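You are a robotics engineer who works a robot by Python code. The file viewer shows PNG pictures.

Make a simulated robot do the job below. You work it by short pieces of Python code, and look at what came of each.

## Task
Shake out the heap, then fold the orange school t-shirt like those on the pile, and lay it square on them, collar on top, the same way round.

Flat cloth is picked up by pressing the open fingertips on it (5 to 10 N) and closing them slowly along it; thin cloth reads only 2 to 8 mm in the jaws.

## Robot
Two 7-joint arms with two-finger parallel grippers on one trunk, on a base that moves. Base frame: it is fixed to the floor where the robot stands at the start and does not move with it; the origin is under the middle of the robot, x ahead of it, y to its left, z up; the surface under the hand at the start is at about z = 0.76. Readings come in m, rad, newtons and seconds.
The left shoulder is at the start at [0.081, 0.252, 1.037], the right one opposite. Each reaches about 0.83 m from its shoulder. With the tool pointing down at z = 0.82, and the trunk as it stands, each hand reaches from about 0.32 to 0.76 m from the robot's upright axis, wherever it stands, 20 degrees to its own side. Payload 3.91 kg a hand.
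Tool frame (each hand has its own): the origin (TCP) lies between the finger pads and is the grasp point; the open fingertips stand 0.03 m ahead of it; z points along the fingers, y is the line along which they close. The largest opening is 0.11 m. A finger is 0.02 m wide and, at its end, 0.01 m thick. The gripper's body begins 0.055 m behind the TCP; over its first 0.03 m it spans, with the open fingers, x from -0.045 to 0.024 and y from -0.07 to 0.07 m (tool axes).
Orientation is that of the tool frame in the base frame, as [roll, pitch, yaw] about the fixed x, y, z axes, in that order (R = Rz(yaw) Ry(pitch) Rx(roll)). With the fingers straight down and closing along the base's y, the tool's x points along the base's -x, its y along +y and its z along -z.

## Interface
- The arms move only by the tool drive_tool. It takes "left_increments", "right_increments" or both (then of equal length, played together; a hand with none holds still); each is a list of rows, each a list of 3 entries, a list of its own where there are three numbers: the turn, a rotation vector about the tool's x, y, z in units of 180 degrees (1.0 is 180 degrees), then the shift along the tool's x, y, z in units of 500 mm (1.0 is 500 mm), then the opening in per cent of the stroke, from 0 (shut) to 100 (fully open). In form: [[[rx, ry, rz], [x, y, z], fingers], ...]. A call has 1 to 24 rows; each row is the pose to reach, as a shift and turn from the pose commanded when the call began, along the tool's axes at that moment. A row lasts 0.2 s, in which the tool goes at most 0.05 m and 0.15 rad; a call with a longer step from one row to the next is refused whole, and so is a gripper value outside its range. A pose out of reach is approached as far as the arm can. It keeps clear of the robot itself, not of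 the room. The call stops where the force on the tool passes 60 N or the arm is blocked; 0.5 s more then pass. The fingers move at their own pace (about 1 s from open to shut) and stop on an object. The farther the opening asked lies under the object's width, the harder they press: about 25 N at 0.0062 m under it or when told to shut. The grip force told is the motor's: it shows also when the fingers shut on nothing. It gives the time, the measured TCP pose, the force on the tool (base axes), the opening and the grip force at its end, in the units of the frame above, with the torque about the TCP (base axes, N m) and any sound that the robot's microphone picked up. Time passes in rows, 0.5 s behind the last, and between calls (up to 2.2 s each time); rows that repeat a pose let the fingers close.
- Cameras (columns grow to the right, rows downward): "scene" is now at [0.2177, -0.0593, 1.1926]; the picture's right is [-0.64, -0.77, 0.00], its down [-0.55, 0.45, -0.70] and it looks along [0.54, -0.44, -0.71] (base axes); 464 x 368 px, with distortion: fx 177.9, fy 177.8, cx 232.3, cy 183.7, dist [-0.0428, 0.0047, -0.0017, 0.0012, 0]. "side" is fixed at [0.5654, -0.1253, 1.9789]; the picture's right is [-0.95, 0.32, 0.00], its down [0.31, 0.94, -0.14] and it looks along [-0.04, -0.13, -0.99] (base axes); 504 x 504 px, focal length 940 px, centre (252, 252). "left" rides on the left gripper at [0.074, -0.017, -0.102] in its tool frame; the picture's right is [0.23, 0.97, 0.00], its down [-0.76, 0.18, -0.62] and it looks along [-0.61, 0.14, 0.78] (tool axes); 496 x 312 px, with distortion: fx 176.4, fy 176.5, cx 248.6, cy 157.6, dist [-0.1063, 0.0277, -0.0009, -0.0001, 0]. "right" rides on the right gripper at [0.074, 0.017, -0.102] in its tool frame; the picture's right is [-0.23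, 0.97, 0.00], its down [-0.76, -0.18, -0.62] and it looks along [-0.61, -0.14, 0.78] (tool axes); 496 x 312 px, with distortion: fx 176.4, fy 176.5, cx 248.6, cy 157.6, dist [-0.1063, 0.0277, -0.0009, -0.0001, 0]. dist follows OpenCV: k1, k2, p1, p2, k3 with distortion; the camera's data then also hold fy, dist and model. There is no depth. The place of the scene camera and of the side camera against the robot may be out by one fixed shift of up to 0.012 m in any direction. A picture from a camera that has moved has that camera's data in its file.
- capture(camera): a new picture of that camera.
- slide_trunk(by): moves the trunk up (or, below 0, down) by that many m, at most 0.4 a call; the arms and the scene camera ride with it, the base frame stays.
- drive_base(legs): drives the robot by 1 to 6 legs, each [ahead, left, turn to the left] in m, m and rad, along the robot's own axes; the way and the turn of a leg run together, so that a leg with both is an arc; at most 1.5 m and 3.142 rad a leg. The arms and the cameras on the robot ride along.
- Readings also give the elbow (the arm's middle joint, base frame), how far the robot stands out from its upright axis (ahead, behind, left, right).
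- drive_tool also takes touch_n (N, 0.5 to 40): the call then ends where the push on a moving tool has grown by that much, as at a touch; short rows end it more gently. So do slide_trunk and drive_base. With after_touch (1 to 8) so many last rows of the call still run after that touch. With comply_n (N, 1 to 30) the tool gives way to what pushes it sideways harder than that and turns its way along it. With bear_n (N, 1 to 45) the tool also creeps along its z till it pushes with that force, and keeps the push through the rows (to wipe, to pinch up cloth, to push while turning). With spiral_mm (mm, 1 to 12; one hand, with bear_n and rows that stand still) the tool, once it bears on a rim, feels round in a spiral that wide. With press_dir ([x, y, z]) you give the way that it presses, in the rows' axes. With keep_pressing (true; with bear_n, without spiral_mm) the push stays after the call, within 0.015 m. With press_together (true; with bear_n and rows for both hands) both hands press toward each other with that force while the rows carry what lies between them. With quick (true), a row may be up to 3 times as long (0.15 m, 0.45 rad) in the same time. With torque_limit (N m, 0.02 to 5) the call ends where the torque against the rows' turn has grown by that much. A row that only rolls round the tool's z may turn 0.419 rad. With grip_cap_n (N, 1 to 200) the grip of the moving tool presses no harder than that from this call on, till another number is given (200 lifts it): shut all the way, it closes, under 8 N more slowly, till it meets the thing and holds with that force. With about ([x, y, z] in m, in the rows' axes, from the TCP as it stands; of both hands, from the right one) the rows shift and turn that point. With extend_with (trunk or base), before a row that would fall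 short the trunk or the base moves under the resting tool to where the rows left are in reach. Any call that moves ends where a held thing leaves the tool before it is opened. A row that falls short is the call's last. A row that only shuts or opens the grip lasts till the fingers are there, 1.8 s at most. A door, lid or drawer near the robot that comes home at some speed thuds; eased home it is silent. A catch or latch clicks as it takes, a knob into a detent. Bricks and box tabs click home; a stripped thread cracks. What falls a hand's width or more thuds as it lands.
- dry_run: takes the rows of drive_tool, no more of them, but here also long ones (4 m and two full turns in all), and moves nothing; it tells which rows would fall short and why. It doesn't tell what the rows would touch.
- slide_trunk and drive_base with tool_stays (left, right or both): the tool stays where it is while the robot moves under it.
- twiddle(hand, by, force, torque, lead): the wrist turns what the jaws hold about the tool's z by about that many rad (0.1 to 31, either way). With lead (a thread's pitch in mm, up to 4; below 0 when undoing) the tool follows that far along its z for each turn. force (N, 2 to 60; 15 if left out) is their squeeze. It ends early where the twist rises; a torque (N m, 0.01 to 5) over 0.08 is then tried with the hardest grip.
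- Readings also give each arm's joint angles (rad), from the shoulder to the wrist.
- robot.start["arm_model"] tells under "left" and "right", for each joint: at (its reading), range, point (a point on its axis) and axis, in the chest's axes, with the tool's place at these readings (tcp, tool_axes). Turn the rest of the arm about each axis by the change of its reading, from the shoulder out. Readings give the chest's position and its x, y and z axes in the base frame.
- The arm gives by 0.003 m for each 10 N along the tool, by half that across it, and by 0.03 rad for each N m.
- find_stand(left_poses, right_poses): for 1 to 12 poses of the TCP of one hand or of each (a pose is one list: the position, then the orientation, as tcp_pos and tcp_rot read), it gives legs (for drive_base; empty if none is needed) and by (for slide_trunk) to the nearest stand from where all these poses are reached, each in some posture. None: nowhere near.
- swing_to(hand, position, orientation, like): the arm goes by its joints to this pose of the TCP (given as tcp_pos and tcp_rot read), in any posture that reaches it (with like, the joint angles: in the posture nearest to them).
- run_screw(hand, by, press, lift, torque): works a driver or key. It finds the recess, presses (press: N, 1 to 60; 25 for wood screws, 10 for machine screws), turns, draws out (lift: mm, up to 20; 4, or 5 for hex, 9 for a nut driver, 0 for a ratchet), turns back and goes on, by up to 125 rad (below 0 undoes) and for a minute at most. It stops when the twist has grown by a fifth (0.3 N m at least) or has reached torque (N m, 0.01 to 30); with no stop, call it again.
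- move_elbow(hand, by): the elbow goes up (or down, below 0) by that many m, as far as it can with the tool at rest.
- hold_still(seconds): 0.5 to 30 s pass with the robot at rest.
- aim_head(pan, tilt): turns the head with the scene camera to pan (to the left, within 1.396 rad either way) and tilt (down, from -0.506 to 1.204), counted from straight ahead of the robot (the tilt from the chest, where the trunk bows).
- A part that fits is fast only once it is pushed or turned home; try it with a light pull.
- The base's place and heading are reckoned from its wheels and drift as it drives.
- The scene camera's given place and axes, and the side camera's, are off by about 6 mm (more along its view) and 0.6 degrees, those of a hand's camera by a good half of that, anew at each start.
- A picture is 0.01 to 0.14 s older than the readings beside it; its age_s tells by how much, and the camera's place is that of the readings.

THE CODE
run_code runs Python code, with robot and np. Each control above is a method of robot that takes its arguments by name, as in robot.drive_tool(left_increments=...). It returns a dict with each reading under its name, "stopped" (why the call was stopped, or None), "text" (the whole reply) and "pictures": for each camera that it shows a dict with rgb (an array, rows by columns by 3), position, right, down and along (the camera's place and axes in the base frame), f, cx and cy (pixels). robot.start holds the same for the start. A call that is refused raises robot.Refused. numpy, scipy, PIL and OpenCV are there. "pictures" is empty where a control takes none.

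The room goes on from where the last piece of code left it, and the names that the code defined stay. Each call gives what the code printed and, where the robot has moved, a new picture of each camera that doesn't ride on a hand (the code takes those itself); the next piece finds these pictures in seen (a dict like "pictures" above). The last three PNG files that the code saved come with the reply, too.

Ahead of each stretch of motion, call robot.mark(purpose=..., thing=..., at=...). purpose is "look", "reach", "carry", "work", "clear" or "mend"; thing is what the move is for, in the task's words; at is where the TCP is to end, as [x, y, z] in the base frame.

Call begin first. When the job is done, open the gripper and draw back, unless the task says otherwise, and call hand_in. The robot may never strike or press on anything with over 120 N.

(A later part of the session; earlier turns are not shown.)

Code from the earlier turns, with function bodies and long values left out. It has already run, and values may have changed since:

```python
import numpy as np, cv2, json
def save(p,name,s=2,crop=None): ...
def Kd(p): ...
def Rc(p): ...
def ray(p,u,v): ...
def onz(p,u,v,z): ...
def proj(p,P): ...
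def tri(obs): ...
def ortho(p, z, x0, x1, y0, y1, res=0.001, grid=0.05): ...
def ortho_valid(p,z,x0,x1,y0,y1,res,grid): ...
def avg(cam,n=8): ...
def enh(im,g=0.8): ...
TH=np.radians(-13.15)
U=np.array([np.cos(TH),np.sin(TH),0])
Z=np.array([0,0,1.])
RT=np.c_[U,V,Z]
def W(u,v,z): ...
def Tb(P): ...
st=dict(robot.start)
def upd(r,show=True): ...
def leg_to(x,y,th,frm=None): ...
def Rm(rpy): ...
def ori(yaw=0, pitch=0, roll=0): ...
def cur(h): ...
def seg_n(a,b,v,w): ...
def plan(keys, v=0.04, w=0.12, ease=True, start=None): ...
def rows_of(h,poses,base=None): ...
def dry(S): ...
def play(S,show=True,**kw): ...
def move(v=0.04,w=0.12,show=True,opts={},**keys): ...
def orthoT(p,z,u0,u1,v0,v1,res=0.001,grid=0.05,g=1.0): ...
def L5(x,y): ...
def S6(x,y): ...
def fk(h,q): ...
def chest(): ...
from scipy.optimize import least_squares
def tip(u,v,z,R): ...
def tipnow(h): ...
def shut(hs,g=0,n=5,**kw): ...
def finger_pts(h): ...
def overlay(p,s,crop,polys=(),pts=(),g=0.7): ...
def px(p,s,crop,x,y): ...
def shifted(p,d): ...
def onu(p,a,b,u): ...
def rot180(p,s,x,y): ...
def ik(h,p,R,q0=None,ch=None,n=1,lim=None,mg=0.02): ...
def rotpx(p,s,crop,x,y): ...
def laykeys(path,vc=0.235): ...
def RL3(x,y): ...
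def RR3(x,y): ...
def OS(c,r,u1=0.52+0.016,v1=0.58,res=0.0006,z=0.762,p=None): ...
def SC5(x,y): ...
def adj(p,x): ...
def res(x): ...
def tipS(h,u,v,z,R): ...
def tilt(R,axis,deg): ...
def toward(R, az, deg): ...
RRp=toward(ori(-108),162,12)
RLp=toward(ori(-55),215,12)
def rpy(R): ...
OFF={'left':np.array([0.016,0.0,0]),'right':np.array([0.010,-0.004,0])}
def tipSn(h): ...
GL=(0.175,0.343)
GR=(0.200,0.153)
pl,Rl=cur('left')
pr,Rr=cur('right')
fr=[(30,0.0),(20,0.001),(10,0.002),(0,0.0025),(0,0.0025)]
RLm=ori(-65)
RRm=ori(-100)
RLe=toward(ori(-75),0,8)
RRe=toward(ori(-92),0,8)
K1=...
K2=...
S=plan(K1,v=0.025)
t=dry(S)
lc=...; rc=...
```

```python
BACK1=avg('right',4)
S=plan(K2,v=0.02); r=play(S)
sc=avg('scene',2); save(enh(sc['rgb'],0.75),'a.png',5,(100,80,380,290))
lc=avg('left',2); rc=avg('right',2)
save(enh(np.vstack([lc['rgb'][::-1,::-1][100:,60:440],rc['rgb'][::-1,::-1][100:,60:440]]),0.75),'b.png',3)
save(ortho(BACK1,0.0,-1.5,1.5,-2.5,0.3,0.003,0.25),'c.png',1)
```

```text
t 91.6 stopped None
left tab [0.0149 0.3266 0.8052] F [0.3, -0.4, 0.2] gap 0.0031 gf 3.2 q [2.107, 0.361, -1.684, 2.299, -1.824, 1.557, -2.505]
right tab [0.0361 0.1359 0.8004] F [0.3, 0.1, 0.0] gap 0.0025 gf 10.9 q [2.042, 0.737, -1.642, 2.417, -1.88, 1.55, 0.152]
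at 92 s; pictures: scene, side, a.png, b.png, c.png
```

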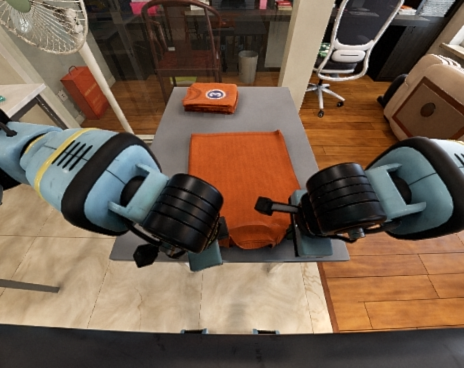

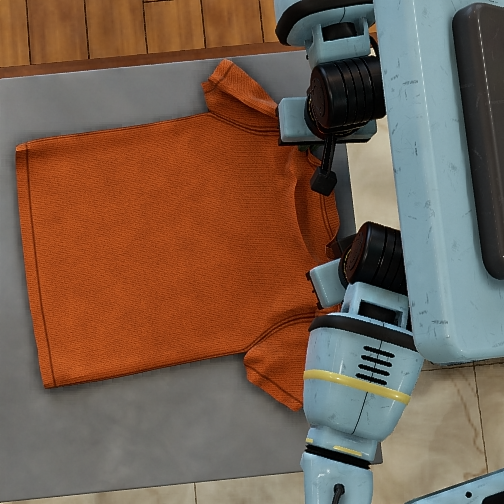

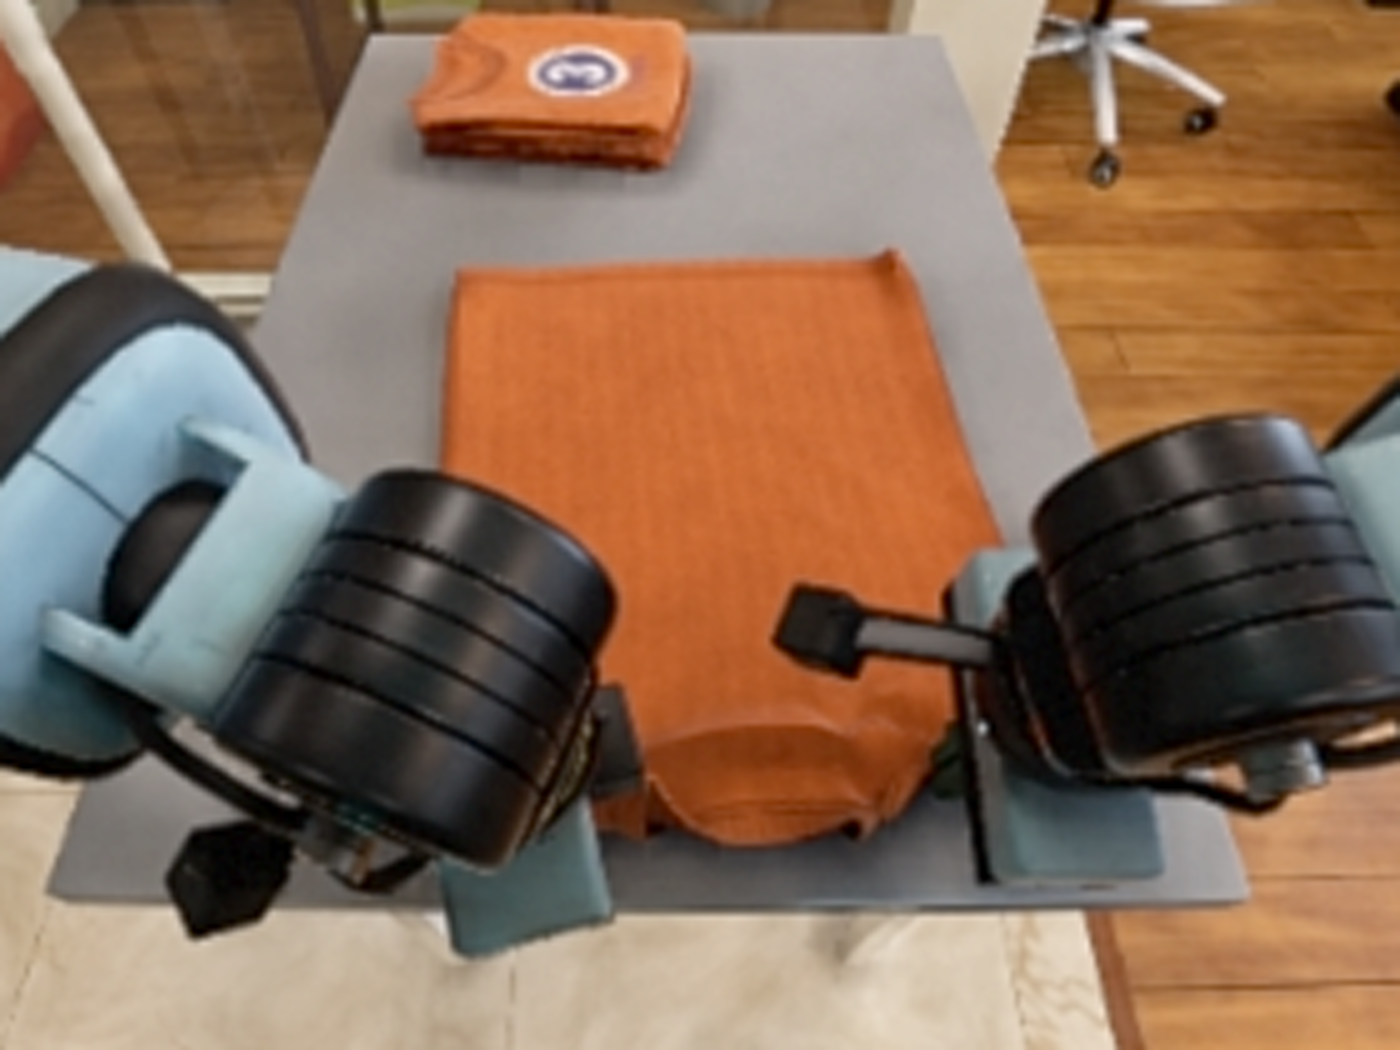

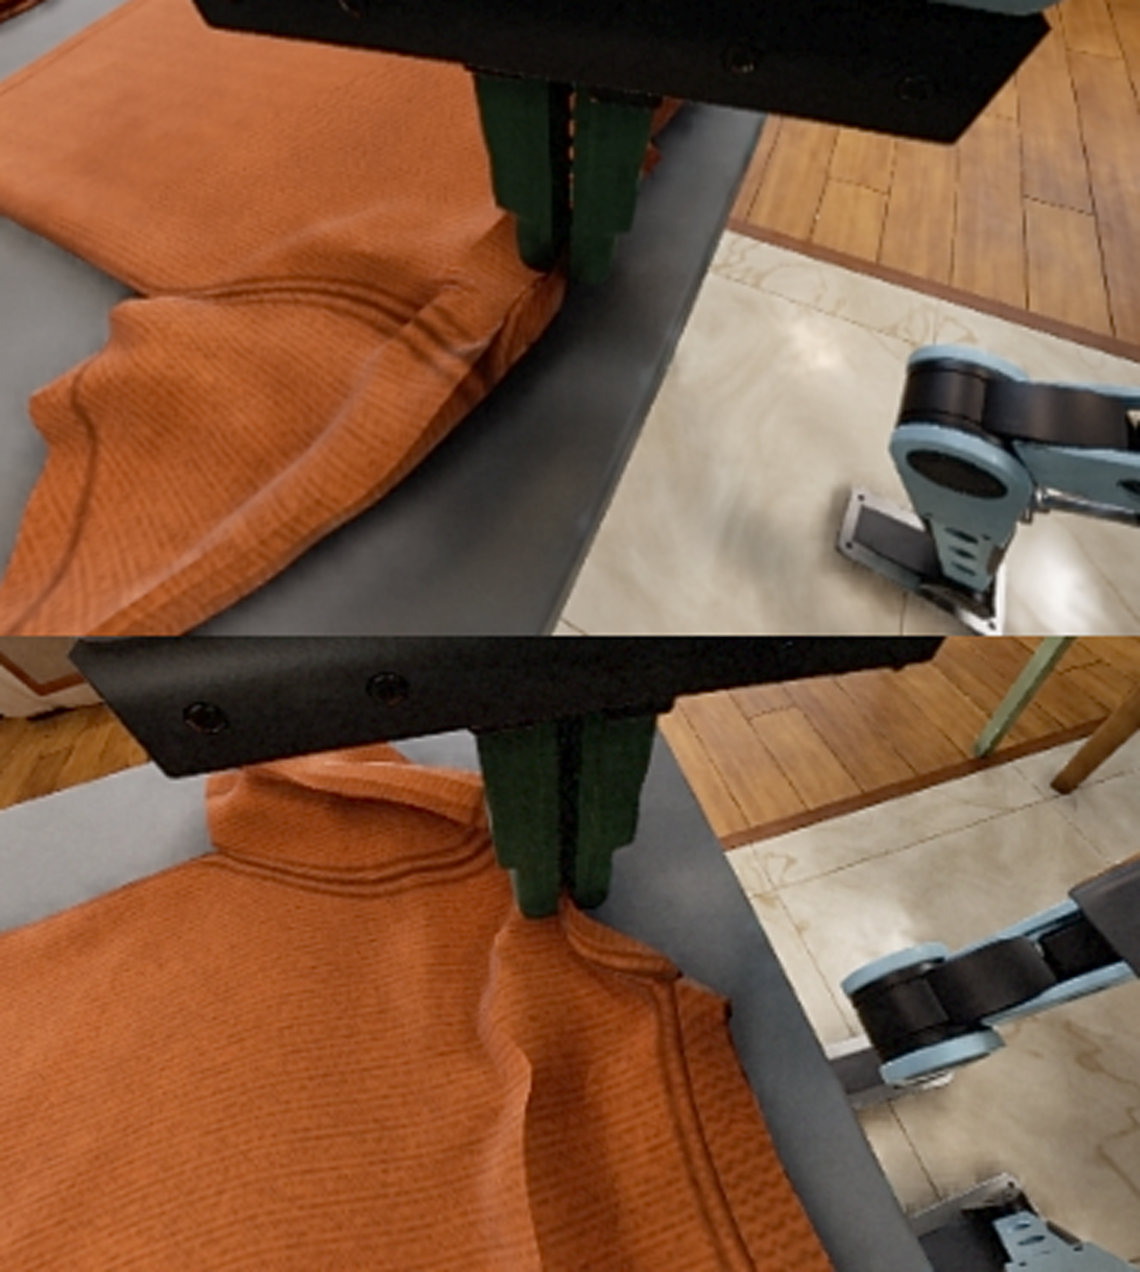

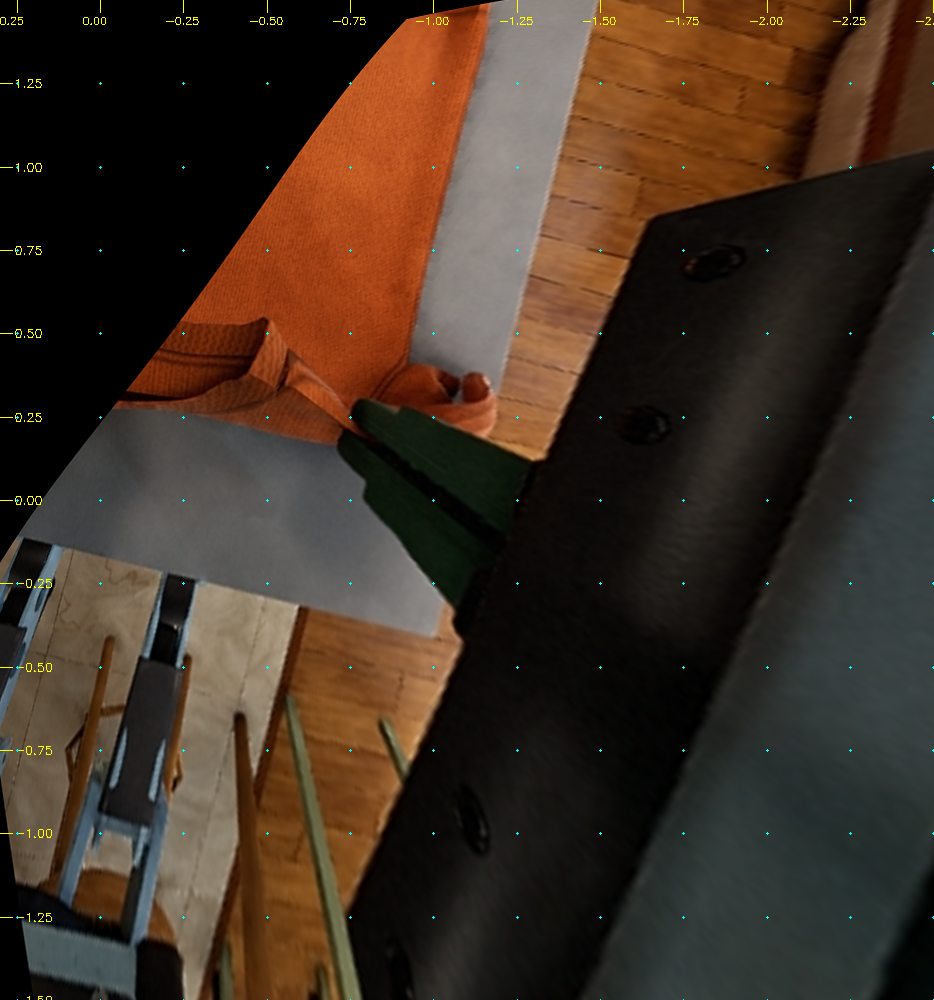

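```python
BACK2=dict(l=avg('left',3),r=avg('right',3))
pl,Rl=cur('left'); pr,Rr=cur('right')
robot.mark(purpose='clear',thing='shoulders of the t-shirt',at=list(W(0.05,0.52,0.97)))
r=shut(['left','right'],g=25,n=2,show=False)
S=plan({'left':[(pl+0.05*Z-0.005*U,Rl,30),(W(0.05,0.45,0.93),ori(-45,5),40),(W(0.07,0.54,0.97),ori(-25,5),40)],
        'right':[(pr+0.05*Z-0.005*U,Rr,30),(W(0.06,0.05,0.93),ori(-60,5),40),(W(0.08,0.0,0.97),ori(-40,5),40)]},v=0.04)
t=dry(S); print(len(S['left']),t)
if 'short' not in t: r=play(S)
sc=avg('scene',6); sd=avg('side',4); save(enh(sc['rgb'],0.75),'a.png',5,(100,70,380,280)); save(orthoT(sd,0.762,-0.05,0.52,-0.03,0.58,0.0006,0.05,0.8),'b.png',1)
```

```text
10 every row is in reach
t 95.1 stopped None
left tab [0.0699 0.5406 0.9697] F [0.1, -0.2, 0.3] gap 0.043 gf 0.1 q [2.351, 1.103, -1.358, 2.267, -1.312, 1.737, -2.37]
right tab [ 0.0788 -0.0007  0.9697] F [0.3, -0.1, -0.1] gap 0.0436 gf 0.1 q [2.332, 1.089, -1.349, 2.225, -1.358, 1.841, -1.286]
at 95 s; pictures: scene, side, a.png, b.png
```

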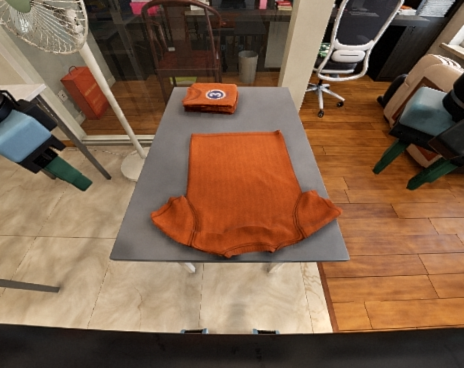

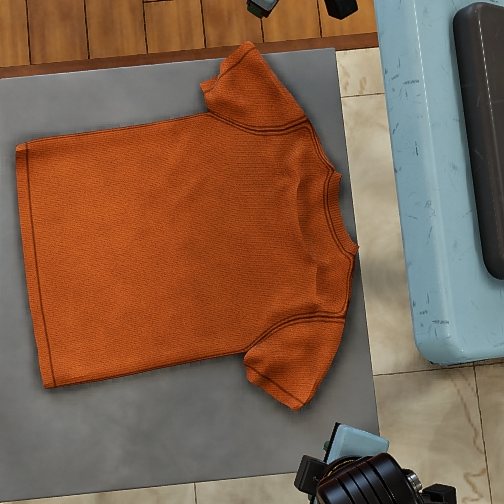

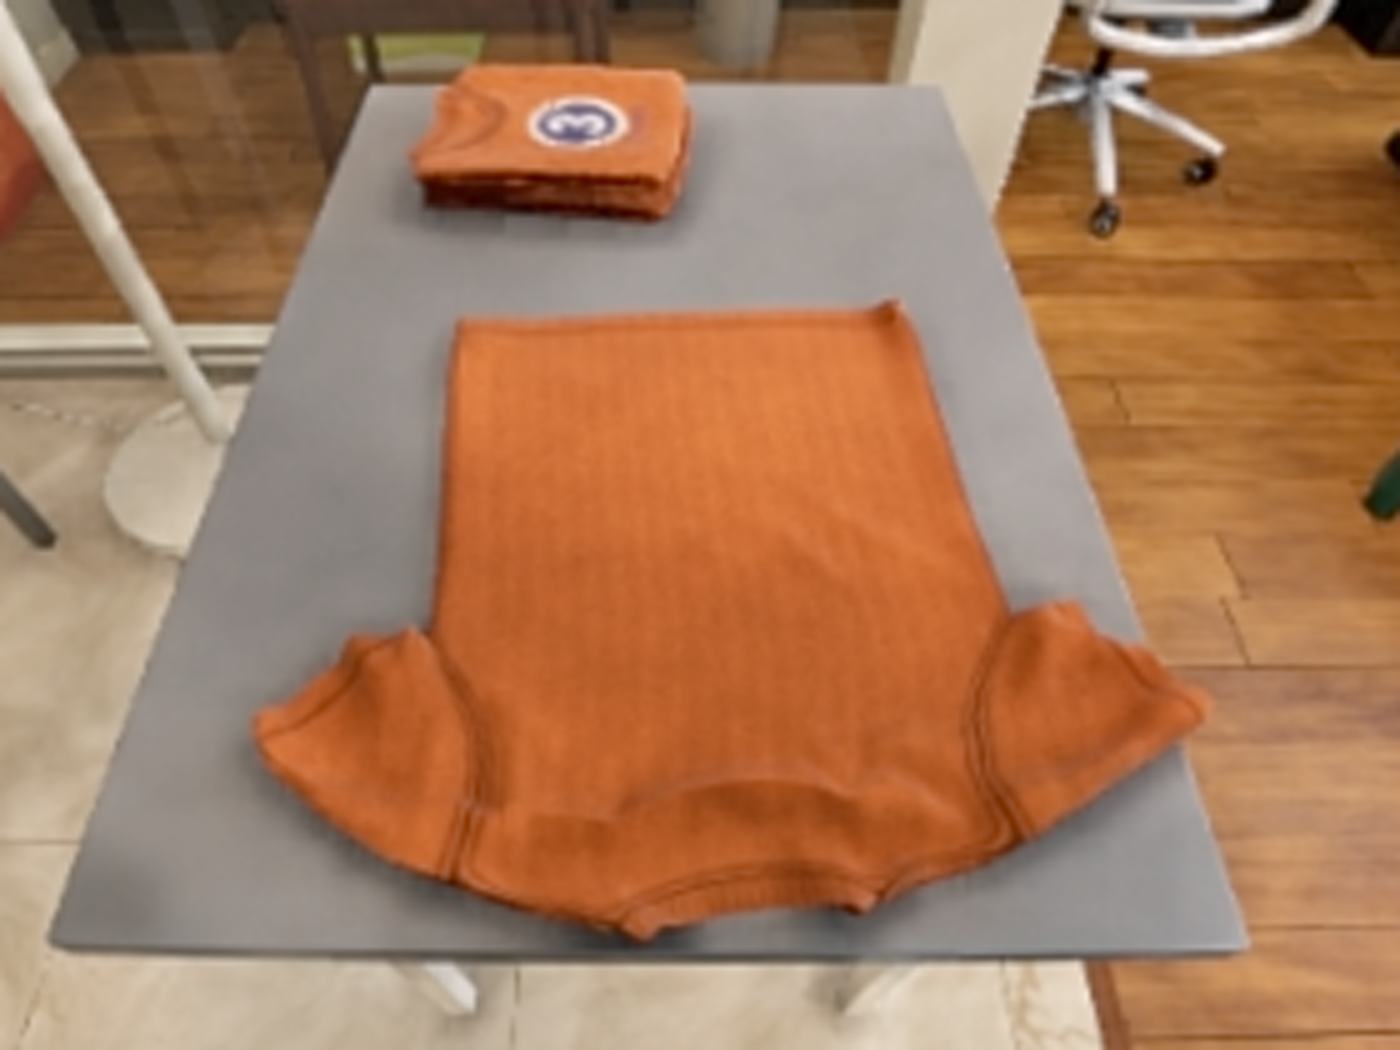

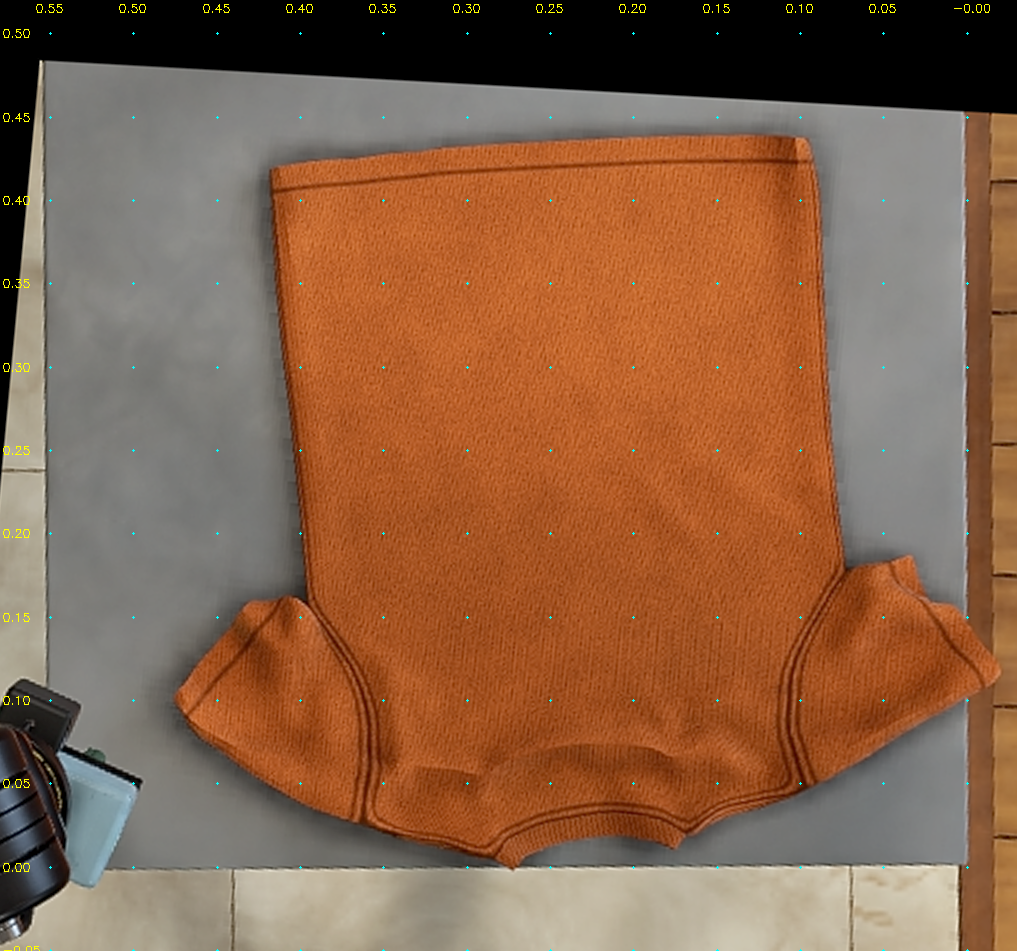

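```python
FLAT=dict(sc=sc,sd=sd)
x,y,th=st['robot x, y, heading']; print(Tb([x,y,0]),np.degrees(th-TH))
def pose(u,v,hd): P=W(u,v,0); return (P[0],P[1],TH+np.radians(hd))
a=pose(-0.335,0.02,0); b=pose(0.02,-0.345,90); c_=pose(0.27,-0.345,93)
legs=[leg_to(*a),leg_to(*b,frm=a),leg_to(*c_,frm=b)]; print(legs)
robot.mark(purpose='reach',thing='near side of the t-shirt, from the long side of the table',at=list(W(0.09,0.02,0.79)))
r=upd(robot.drive_base(legs=legs)); print(r['robot x, y, heading'],r['stands out'])
sc=avg('scene',6); sd=avg('side',3); lc=avg('left',3); rc=avg('right',3)
save(enh(sc['rgb'],0.8),'a.png',3)
ims=[orthoT(p,0.760,-0.05,0.85,-0.05,0.6,0.0014,0.05,0.8) for p in (sd,sc,lc,rc)]
save(np.vstack([np.hstack(ims[:2]),np.hstack(ims[2:])]),'b.png',1)
```

```text
[-0.3298  0.2808  0.    ] 0.14385805053031334
[[-0.005490248122710923, -0.2608188945062849, -0.002510796637254342], [-0.007853981633974447, -0.5654866776461628, 1.5707963267948966], [-0.006544984694979011, -0.2499428816238511, 0.05235987755982996]]
t 105.5 stopped None
left tab [-0.0244  0.0446  0.97  ] F [0.0, 0.0, 0.3] gap 0.043 gf 0.1 q [2.353, 1.1, -1.358, 2.267, -1.311, 1.737, -2.37]
right tab [0.5146 0.0853 0.9696] F [0.1, 0.4, 0.0] gap 0.0436 gf 0.1 q [2.332, 1.089, -1.349, 2.225, -1.358, 1.84, -1.283]
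[0.4887, -0.9038, 1.397] [0.46, 0.32, 0.6, 0.6]
at 105 s; pictures: scene, side, a.png, b.png
```

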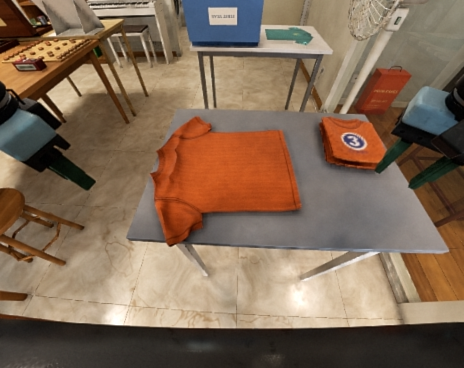

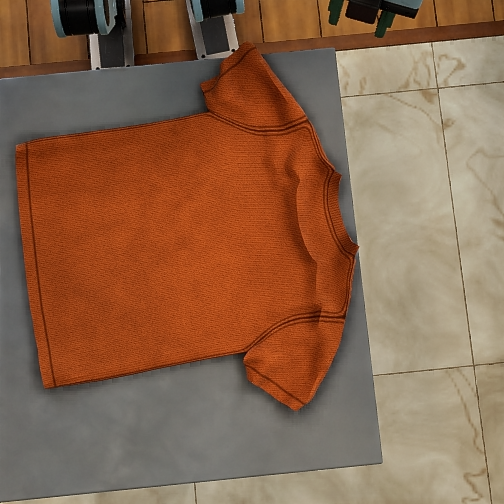

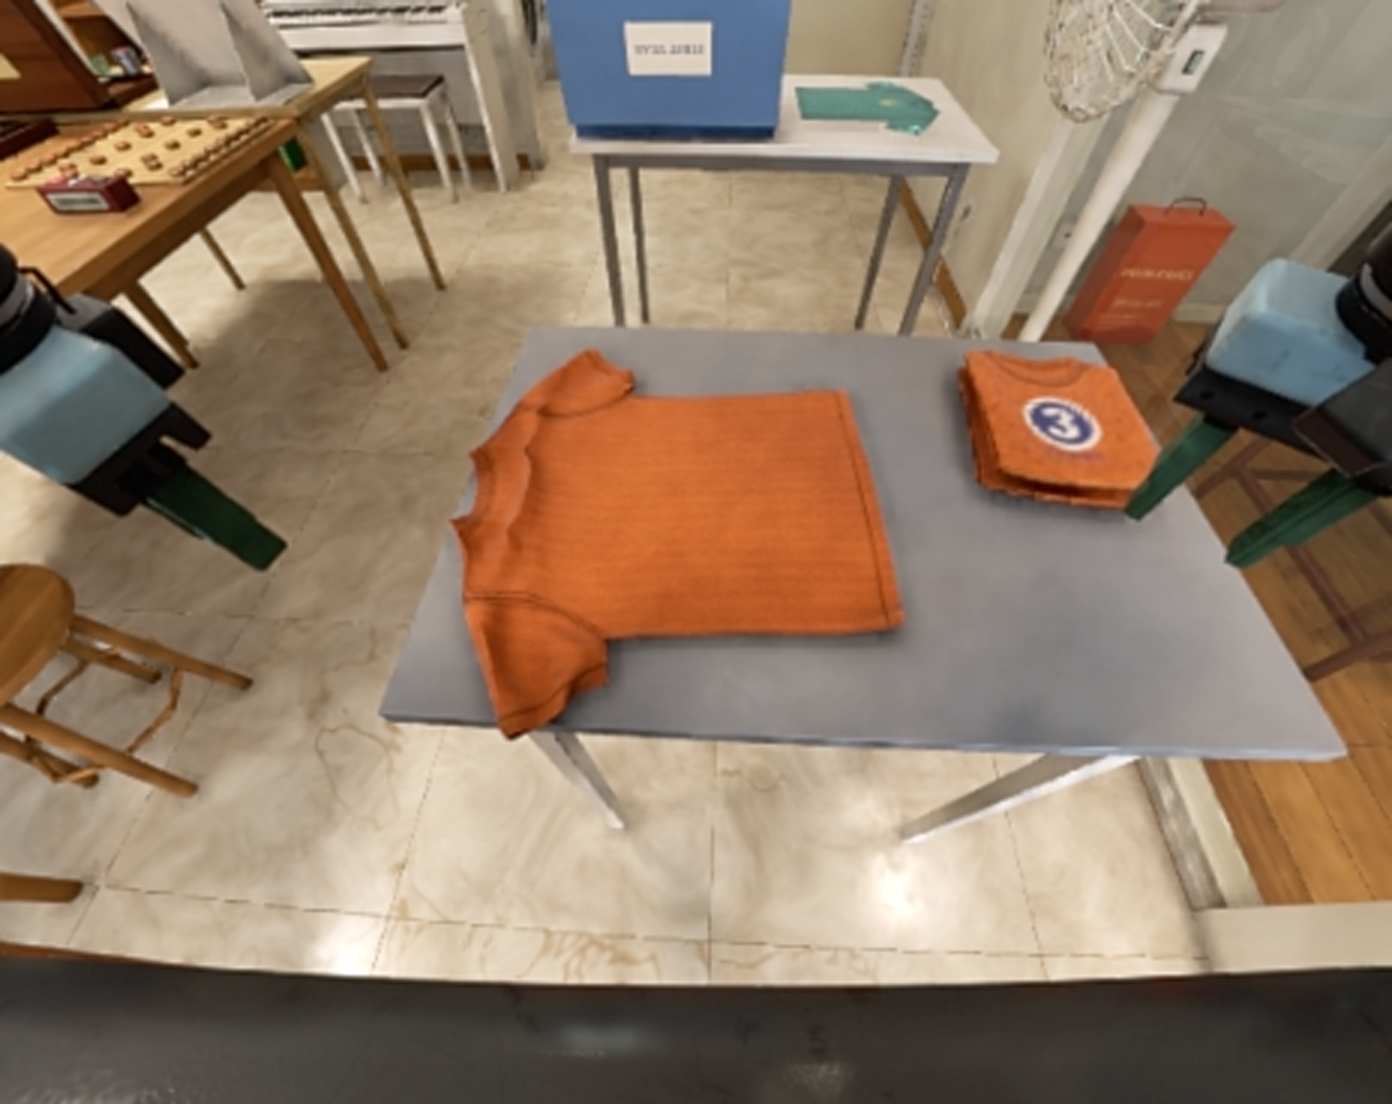

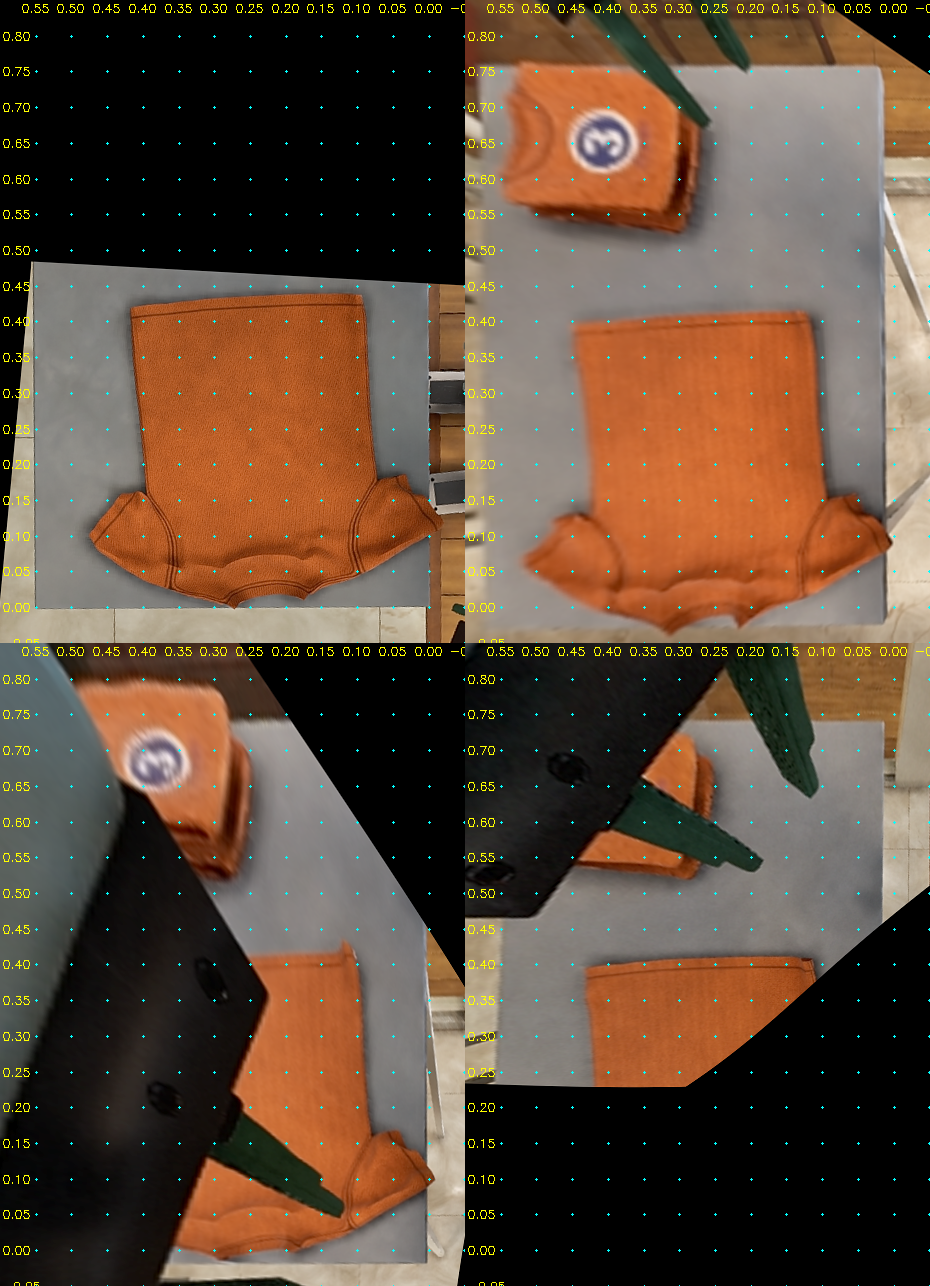

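```python
LONG=dict(sc=sc,lc=lc,rc=rc)
known={'c00':(0.001,0.001,0.758),'c01':(0.0,0.552,0.758),'hemL':(0.419,0.417,0.763),'pitR':(0.178,0.074,0.763),'pitL':(0.155,0.392,0.764),'neckL':(0.0,0.272,0.764),'neckR':(0.012,0.174,0.764)}
oA={k:px(FLAT['sc'],5,(100,70),*v)[1:] for k,v in dict(c00=(1248,945),c01=(50,940),c10=(940,87),c11=(370,86),hemL=(458,321),pitR=(1010,617),pitL=(432,635),neckL=(645,942),neckR=(866,912)).items()}
oB={k:px(sc,3,(0,0),*v)[1:] for k,v in dict(c00=(381,714),c01=(530,328),c11=(1095,344),c10=(1347,755),hemL=(847,391),pitR=(608,639),pitL=(632,393),neckL=(470,454),neckR=(451,521)).items()}
def res(x):
    K=dict(known); K['c10']=(x[12],0.001,0.758); K['c11']=(x[12],0.552,0.758); out=[]
    for p,o,y in ((FLAT['sc'],oA,x[:6]),(LONG['sc'],oB,x[6:12])):
        q=adj(p,y)
        for k,uv in o.items(): out+=list(proj(q,W(*K[k]))[0]-uv)
        out+=list(y[:3]/0.05)+list(y[3:]/0.05)
    return np.array(out)
s=least_squares(res,np.r_[np.zeros(12),0.78]); print(s.x[:12].reshape(2,6),s.x[12],np.sqrt(np.mean(s.fun**2)))
camA=adj(FLAT['sc'],s.x[:6]); camB=adj(LONG['sc'],s.x[6:12]); TL=s.x[12]
save(enh(camA['rgb'],0.8),'a.png',16,(178,78,244,118)); save(enh(camB['rgb'],0.8),'b.png',14,(314,110,394,176))
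save(np.vstack([np.hstack([orthoT(p,z,0.5,0.8,0.22,0.54,0.0006,0.05,0.8) for p in (camA,camB)]) for z in (0.758,0.795)]),'c.png',1)
```

```text
[[ 0.0114 -0.0159 -0.0001  0.0013  0.0097  0.0068]
 [ 0.0124 -0.0141 -0.0081 -0.0047 -0.0159 -0.007 ]] 0.7783148635414959 1.0063827374051835
at 105 s; pictures: a.png, b.png, c.png
```

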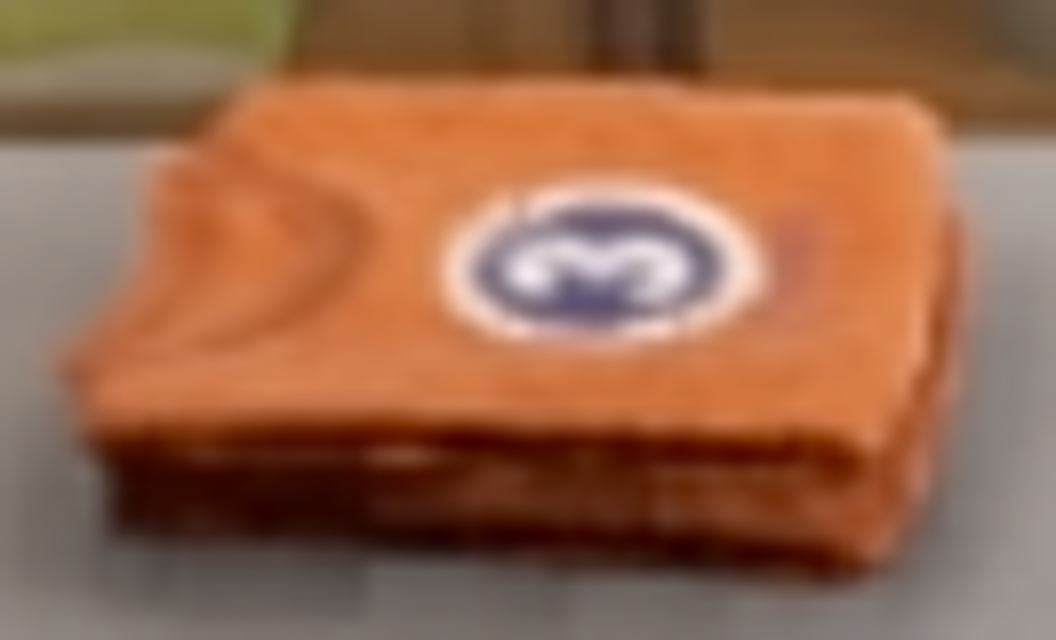

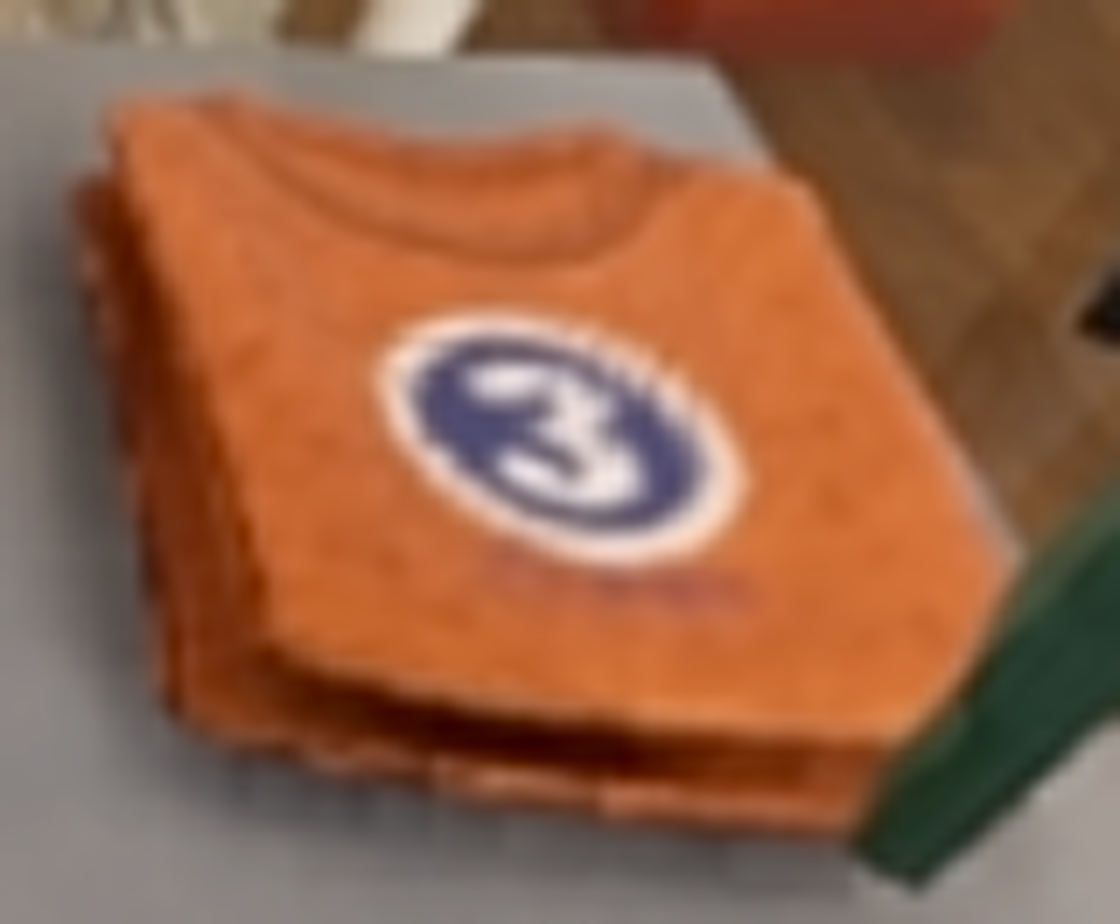

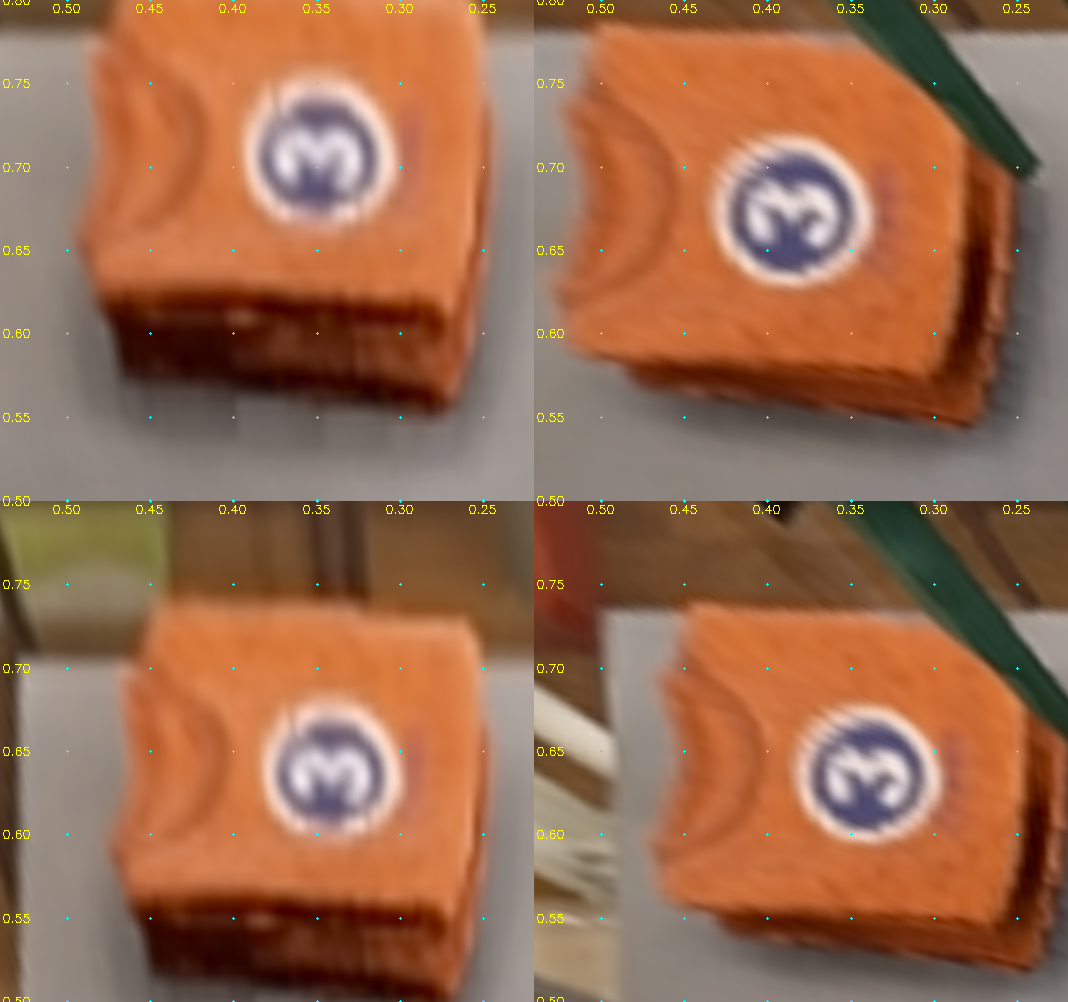

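```python
OFF={'left':np.array([0.017,-0.010,0]),'right':np.array([0.026,-0.013,0.004])}
SO=np.array([0.006,0.223]); SA=np.radians(4.4)
def ST(s,t): return SO+s*np.array([np.cos(SA),np.sin(SA)])+t*np.array([-np.sin(SA),np.cos(SA)])
def toST(u,v): d=np.array([u,v])-SO; return np.array([d@[np.cos(SA),np.sin(SA)],d@[-np.sin(SA),np.cos(SA)]])
RLa=toward(ori(200),110,10); RRa=toward(ori(4.4),94.4,10)
GL=(0.147,0.027); GR=tuple(ST(0.400,-0.147)); print(GR,toST(*GL))
S=plan({'left':[(tipS('left',0.06,0.045,0.89,ori(130,3)),ori(130,3),42),(tipS('left',*GL,0.815,RLa),RLa,42)],
        'right':[(tipS('right',0.47,0.09,0.89,ori(25,3)),ori(25,3),42),(tipS('right',*GR,0.815,RRa),RRa,42)]},w=0.135)
t=dry(S); print(len(S['left']),t)
def handviews(box,z=0.762,res=0.0005,ref=None,hs=('left','right'),name='b.png'):
    ims=[orthoT(shifted(pics[h],RT@OFF[h]),z,*box[h],res,0.02,0.8) for h in hs]; refs=[orthoT(ref,z,*box[h],res,0.02,0.8) for h in hs]
    save(np.vstack([np.hstack(ims),np.hstack(refs)]),name,1)
def grab(n=2):
    global pics
    pics={h:avg(h,n) for h in('left','right')}
    save(enh(np.vstack([pics[h]['rgb'][::-1,::-1][100:,70:430] for h in('left','right')]),0.75),'a.png',3)
if 'short' not in t:
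    robot.mark(purpose='reach',thing='near cuff and hem corner of the t-shirt',at=list(tipS('left',*GL,0.762,RLa)))
    r=play(S); grab(3)
    handviews({'left':(0.04,0.24,-0.05,0.15),'right':(0.30,0.50,0.0,0.2)},res=0.0004,ref=FLAT['sd'])
```

```text
(np.float64(0.41609879802541044), np.float64(0.10712085667337021)) [ 0.1255 -0.2062]
19 every row is in reach
t 109.7 stopped None
left tab [0.133  0.0315 0.8442] F [0.0, 0.0, 0.5] gap 0.0461 gf 0.0 q [2.203, 0.55, -1.641, 2.335, -1.731, 1.595, 0.506]
right tab [0.3905 0.1146 0.8407] F [-0.2, 0.0, 0.2] gap 0.0466 gf 0.1 q [2.105, 0.763, -1.546, 2.203, -1.782, 1.552, -0.154]
at 110 s; pictures: scene, side, a.png, b.png
```

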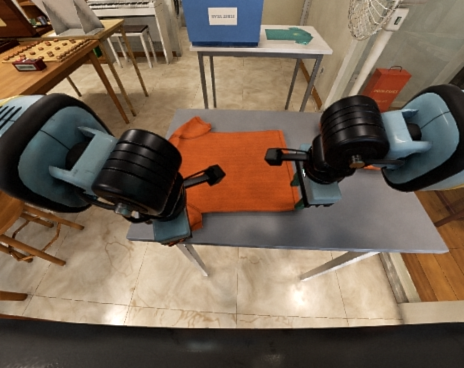

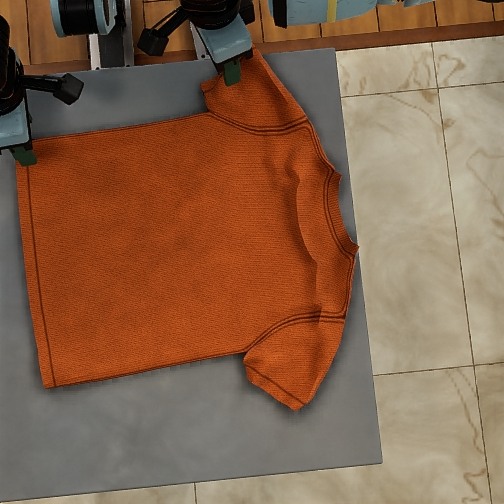

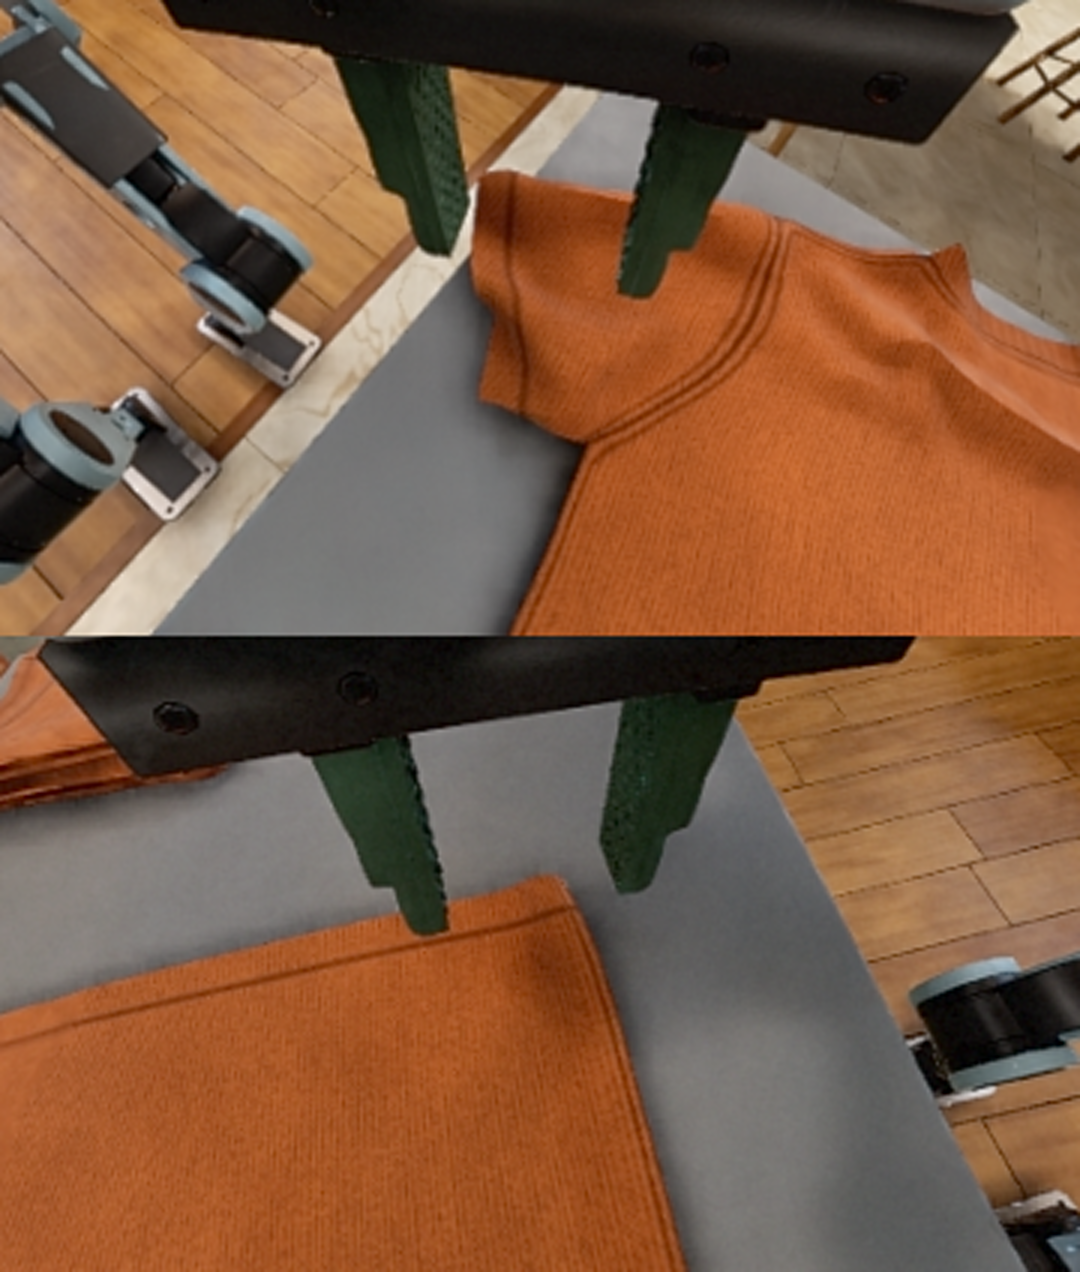

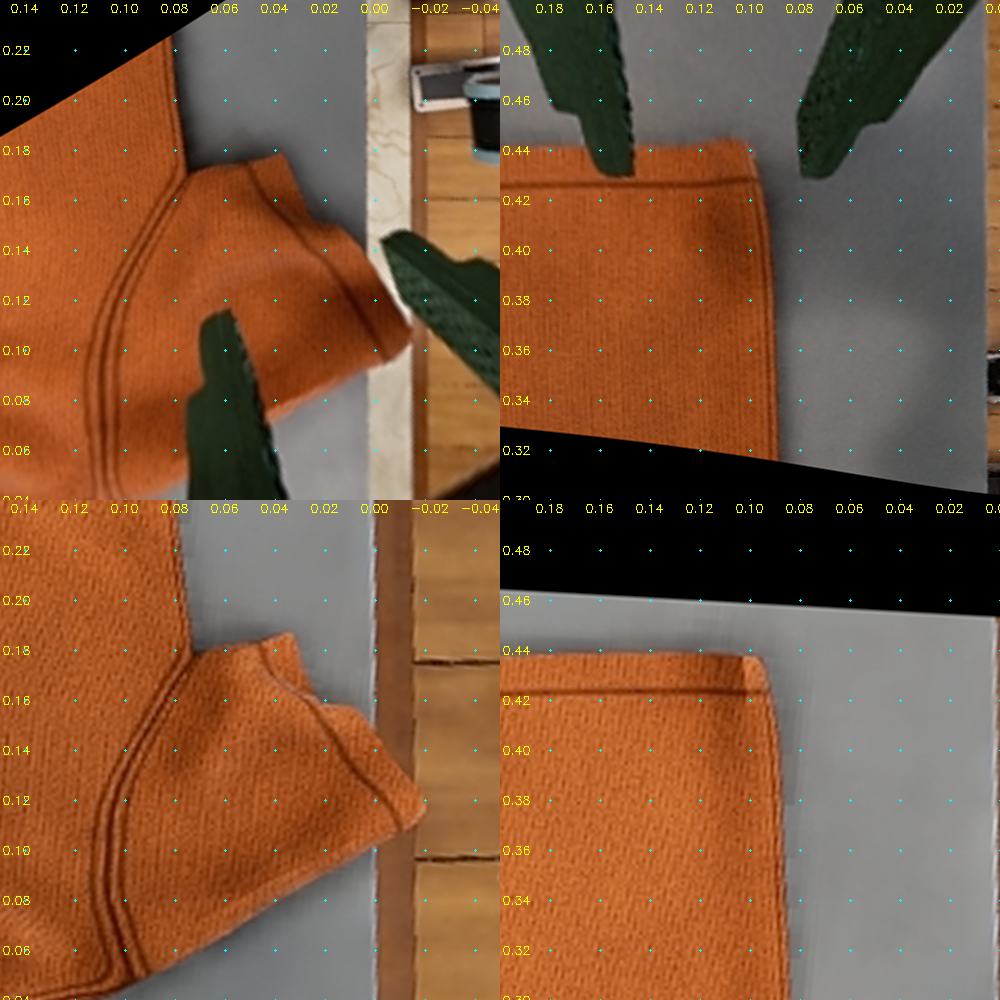

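```python
OFF={'left':np.array([0.023,-0.012,0]),'right':np.array([0.024,-0.016,0.004])}
RLa=toward(ori(200),110,6); RRa=toward(ori(4.4),94.4,6)
GL=(0.153,0.025); GR=tuple(ST(0.400,-0.152))
r=move(left=[(tipS('left',*GL,0.772,RLa),RLa,35)],right=[(tipS('right',*GR,0.772,RRa),RRa,35)],v=0.015,show=False)
S={h:[(cur(h)[0],cur(h)[1],35)]*5 for h in('left','right')}
r=play(S,bear_n=5); print(r['text'][-600:]); print(tipSn('left'),tipSn('right')); grab()
```

```text
t 112.3 stopped None
left tab [0.1301 0.0349 0.7947] F [0.1, 0.0, 0.6] gap 0.038 gf 0.0 q [2.108, 0.571, -1.719, 2.274, -1.805, 1.508, 0.443]
right tab [0.3937 0.1156 0.7885] F [0.2, 0.4, 1.1] gap 0.0394 gf 0.1 q [2.007, 0.75, -1.602, 2.129, -1.831, 1.499, -0.202]
que: [-0.07, -0.01, 0.03]
right_finger_gap: 0.0394
right_gripper_force: 0.1
right_joint angles: [2.007, 0.75, -1.602, 2.129, -1.831, 1.499, -0.202]
right_elbow: [0.999, -0.6482, 0.9991]
left joints allow a turn about the tool's z of: [3.491, -2.618]
right joints allow a turn about the tool's z of: [3.316, -2.793]
trunk travel left (down, up): [-0.3, 0.215]
robot x, y, heading: [0.489, -0.9039, 1.397]
stands out: [0.5, 0.32, 0.47, 0.52]
chest position: [0.5006, -0.8423, 1.0502]
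chest axes: [[0.1435, 0.8206, -0.5532], [-0.9851, 0.1723, 0.0], [0.0953, 0.5449, 0.8331]]
head pan, tilt: [0.0, 0.948]
[0.1521 0.0257 0.7648] [0.4175 0.1026 0.7626]
at 112 s; pictures: scene, side, a.png
```

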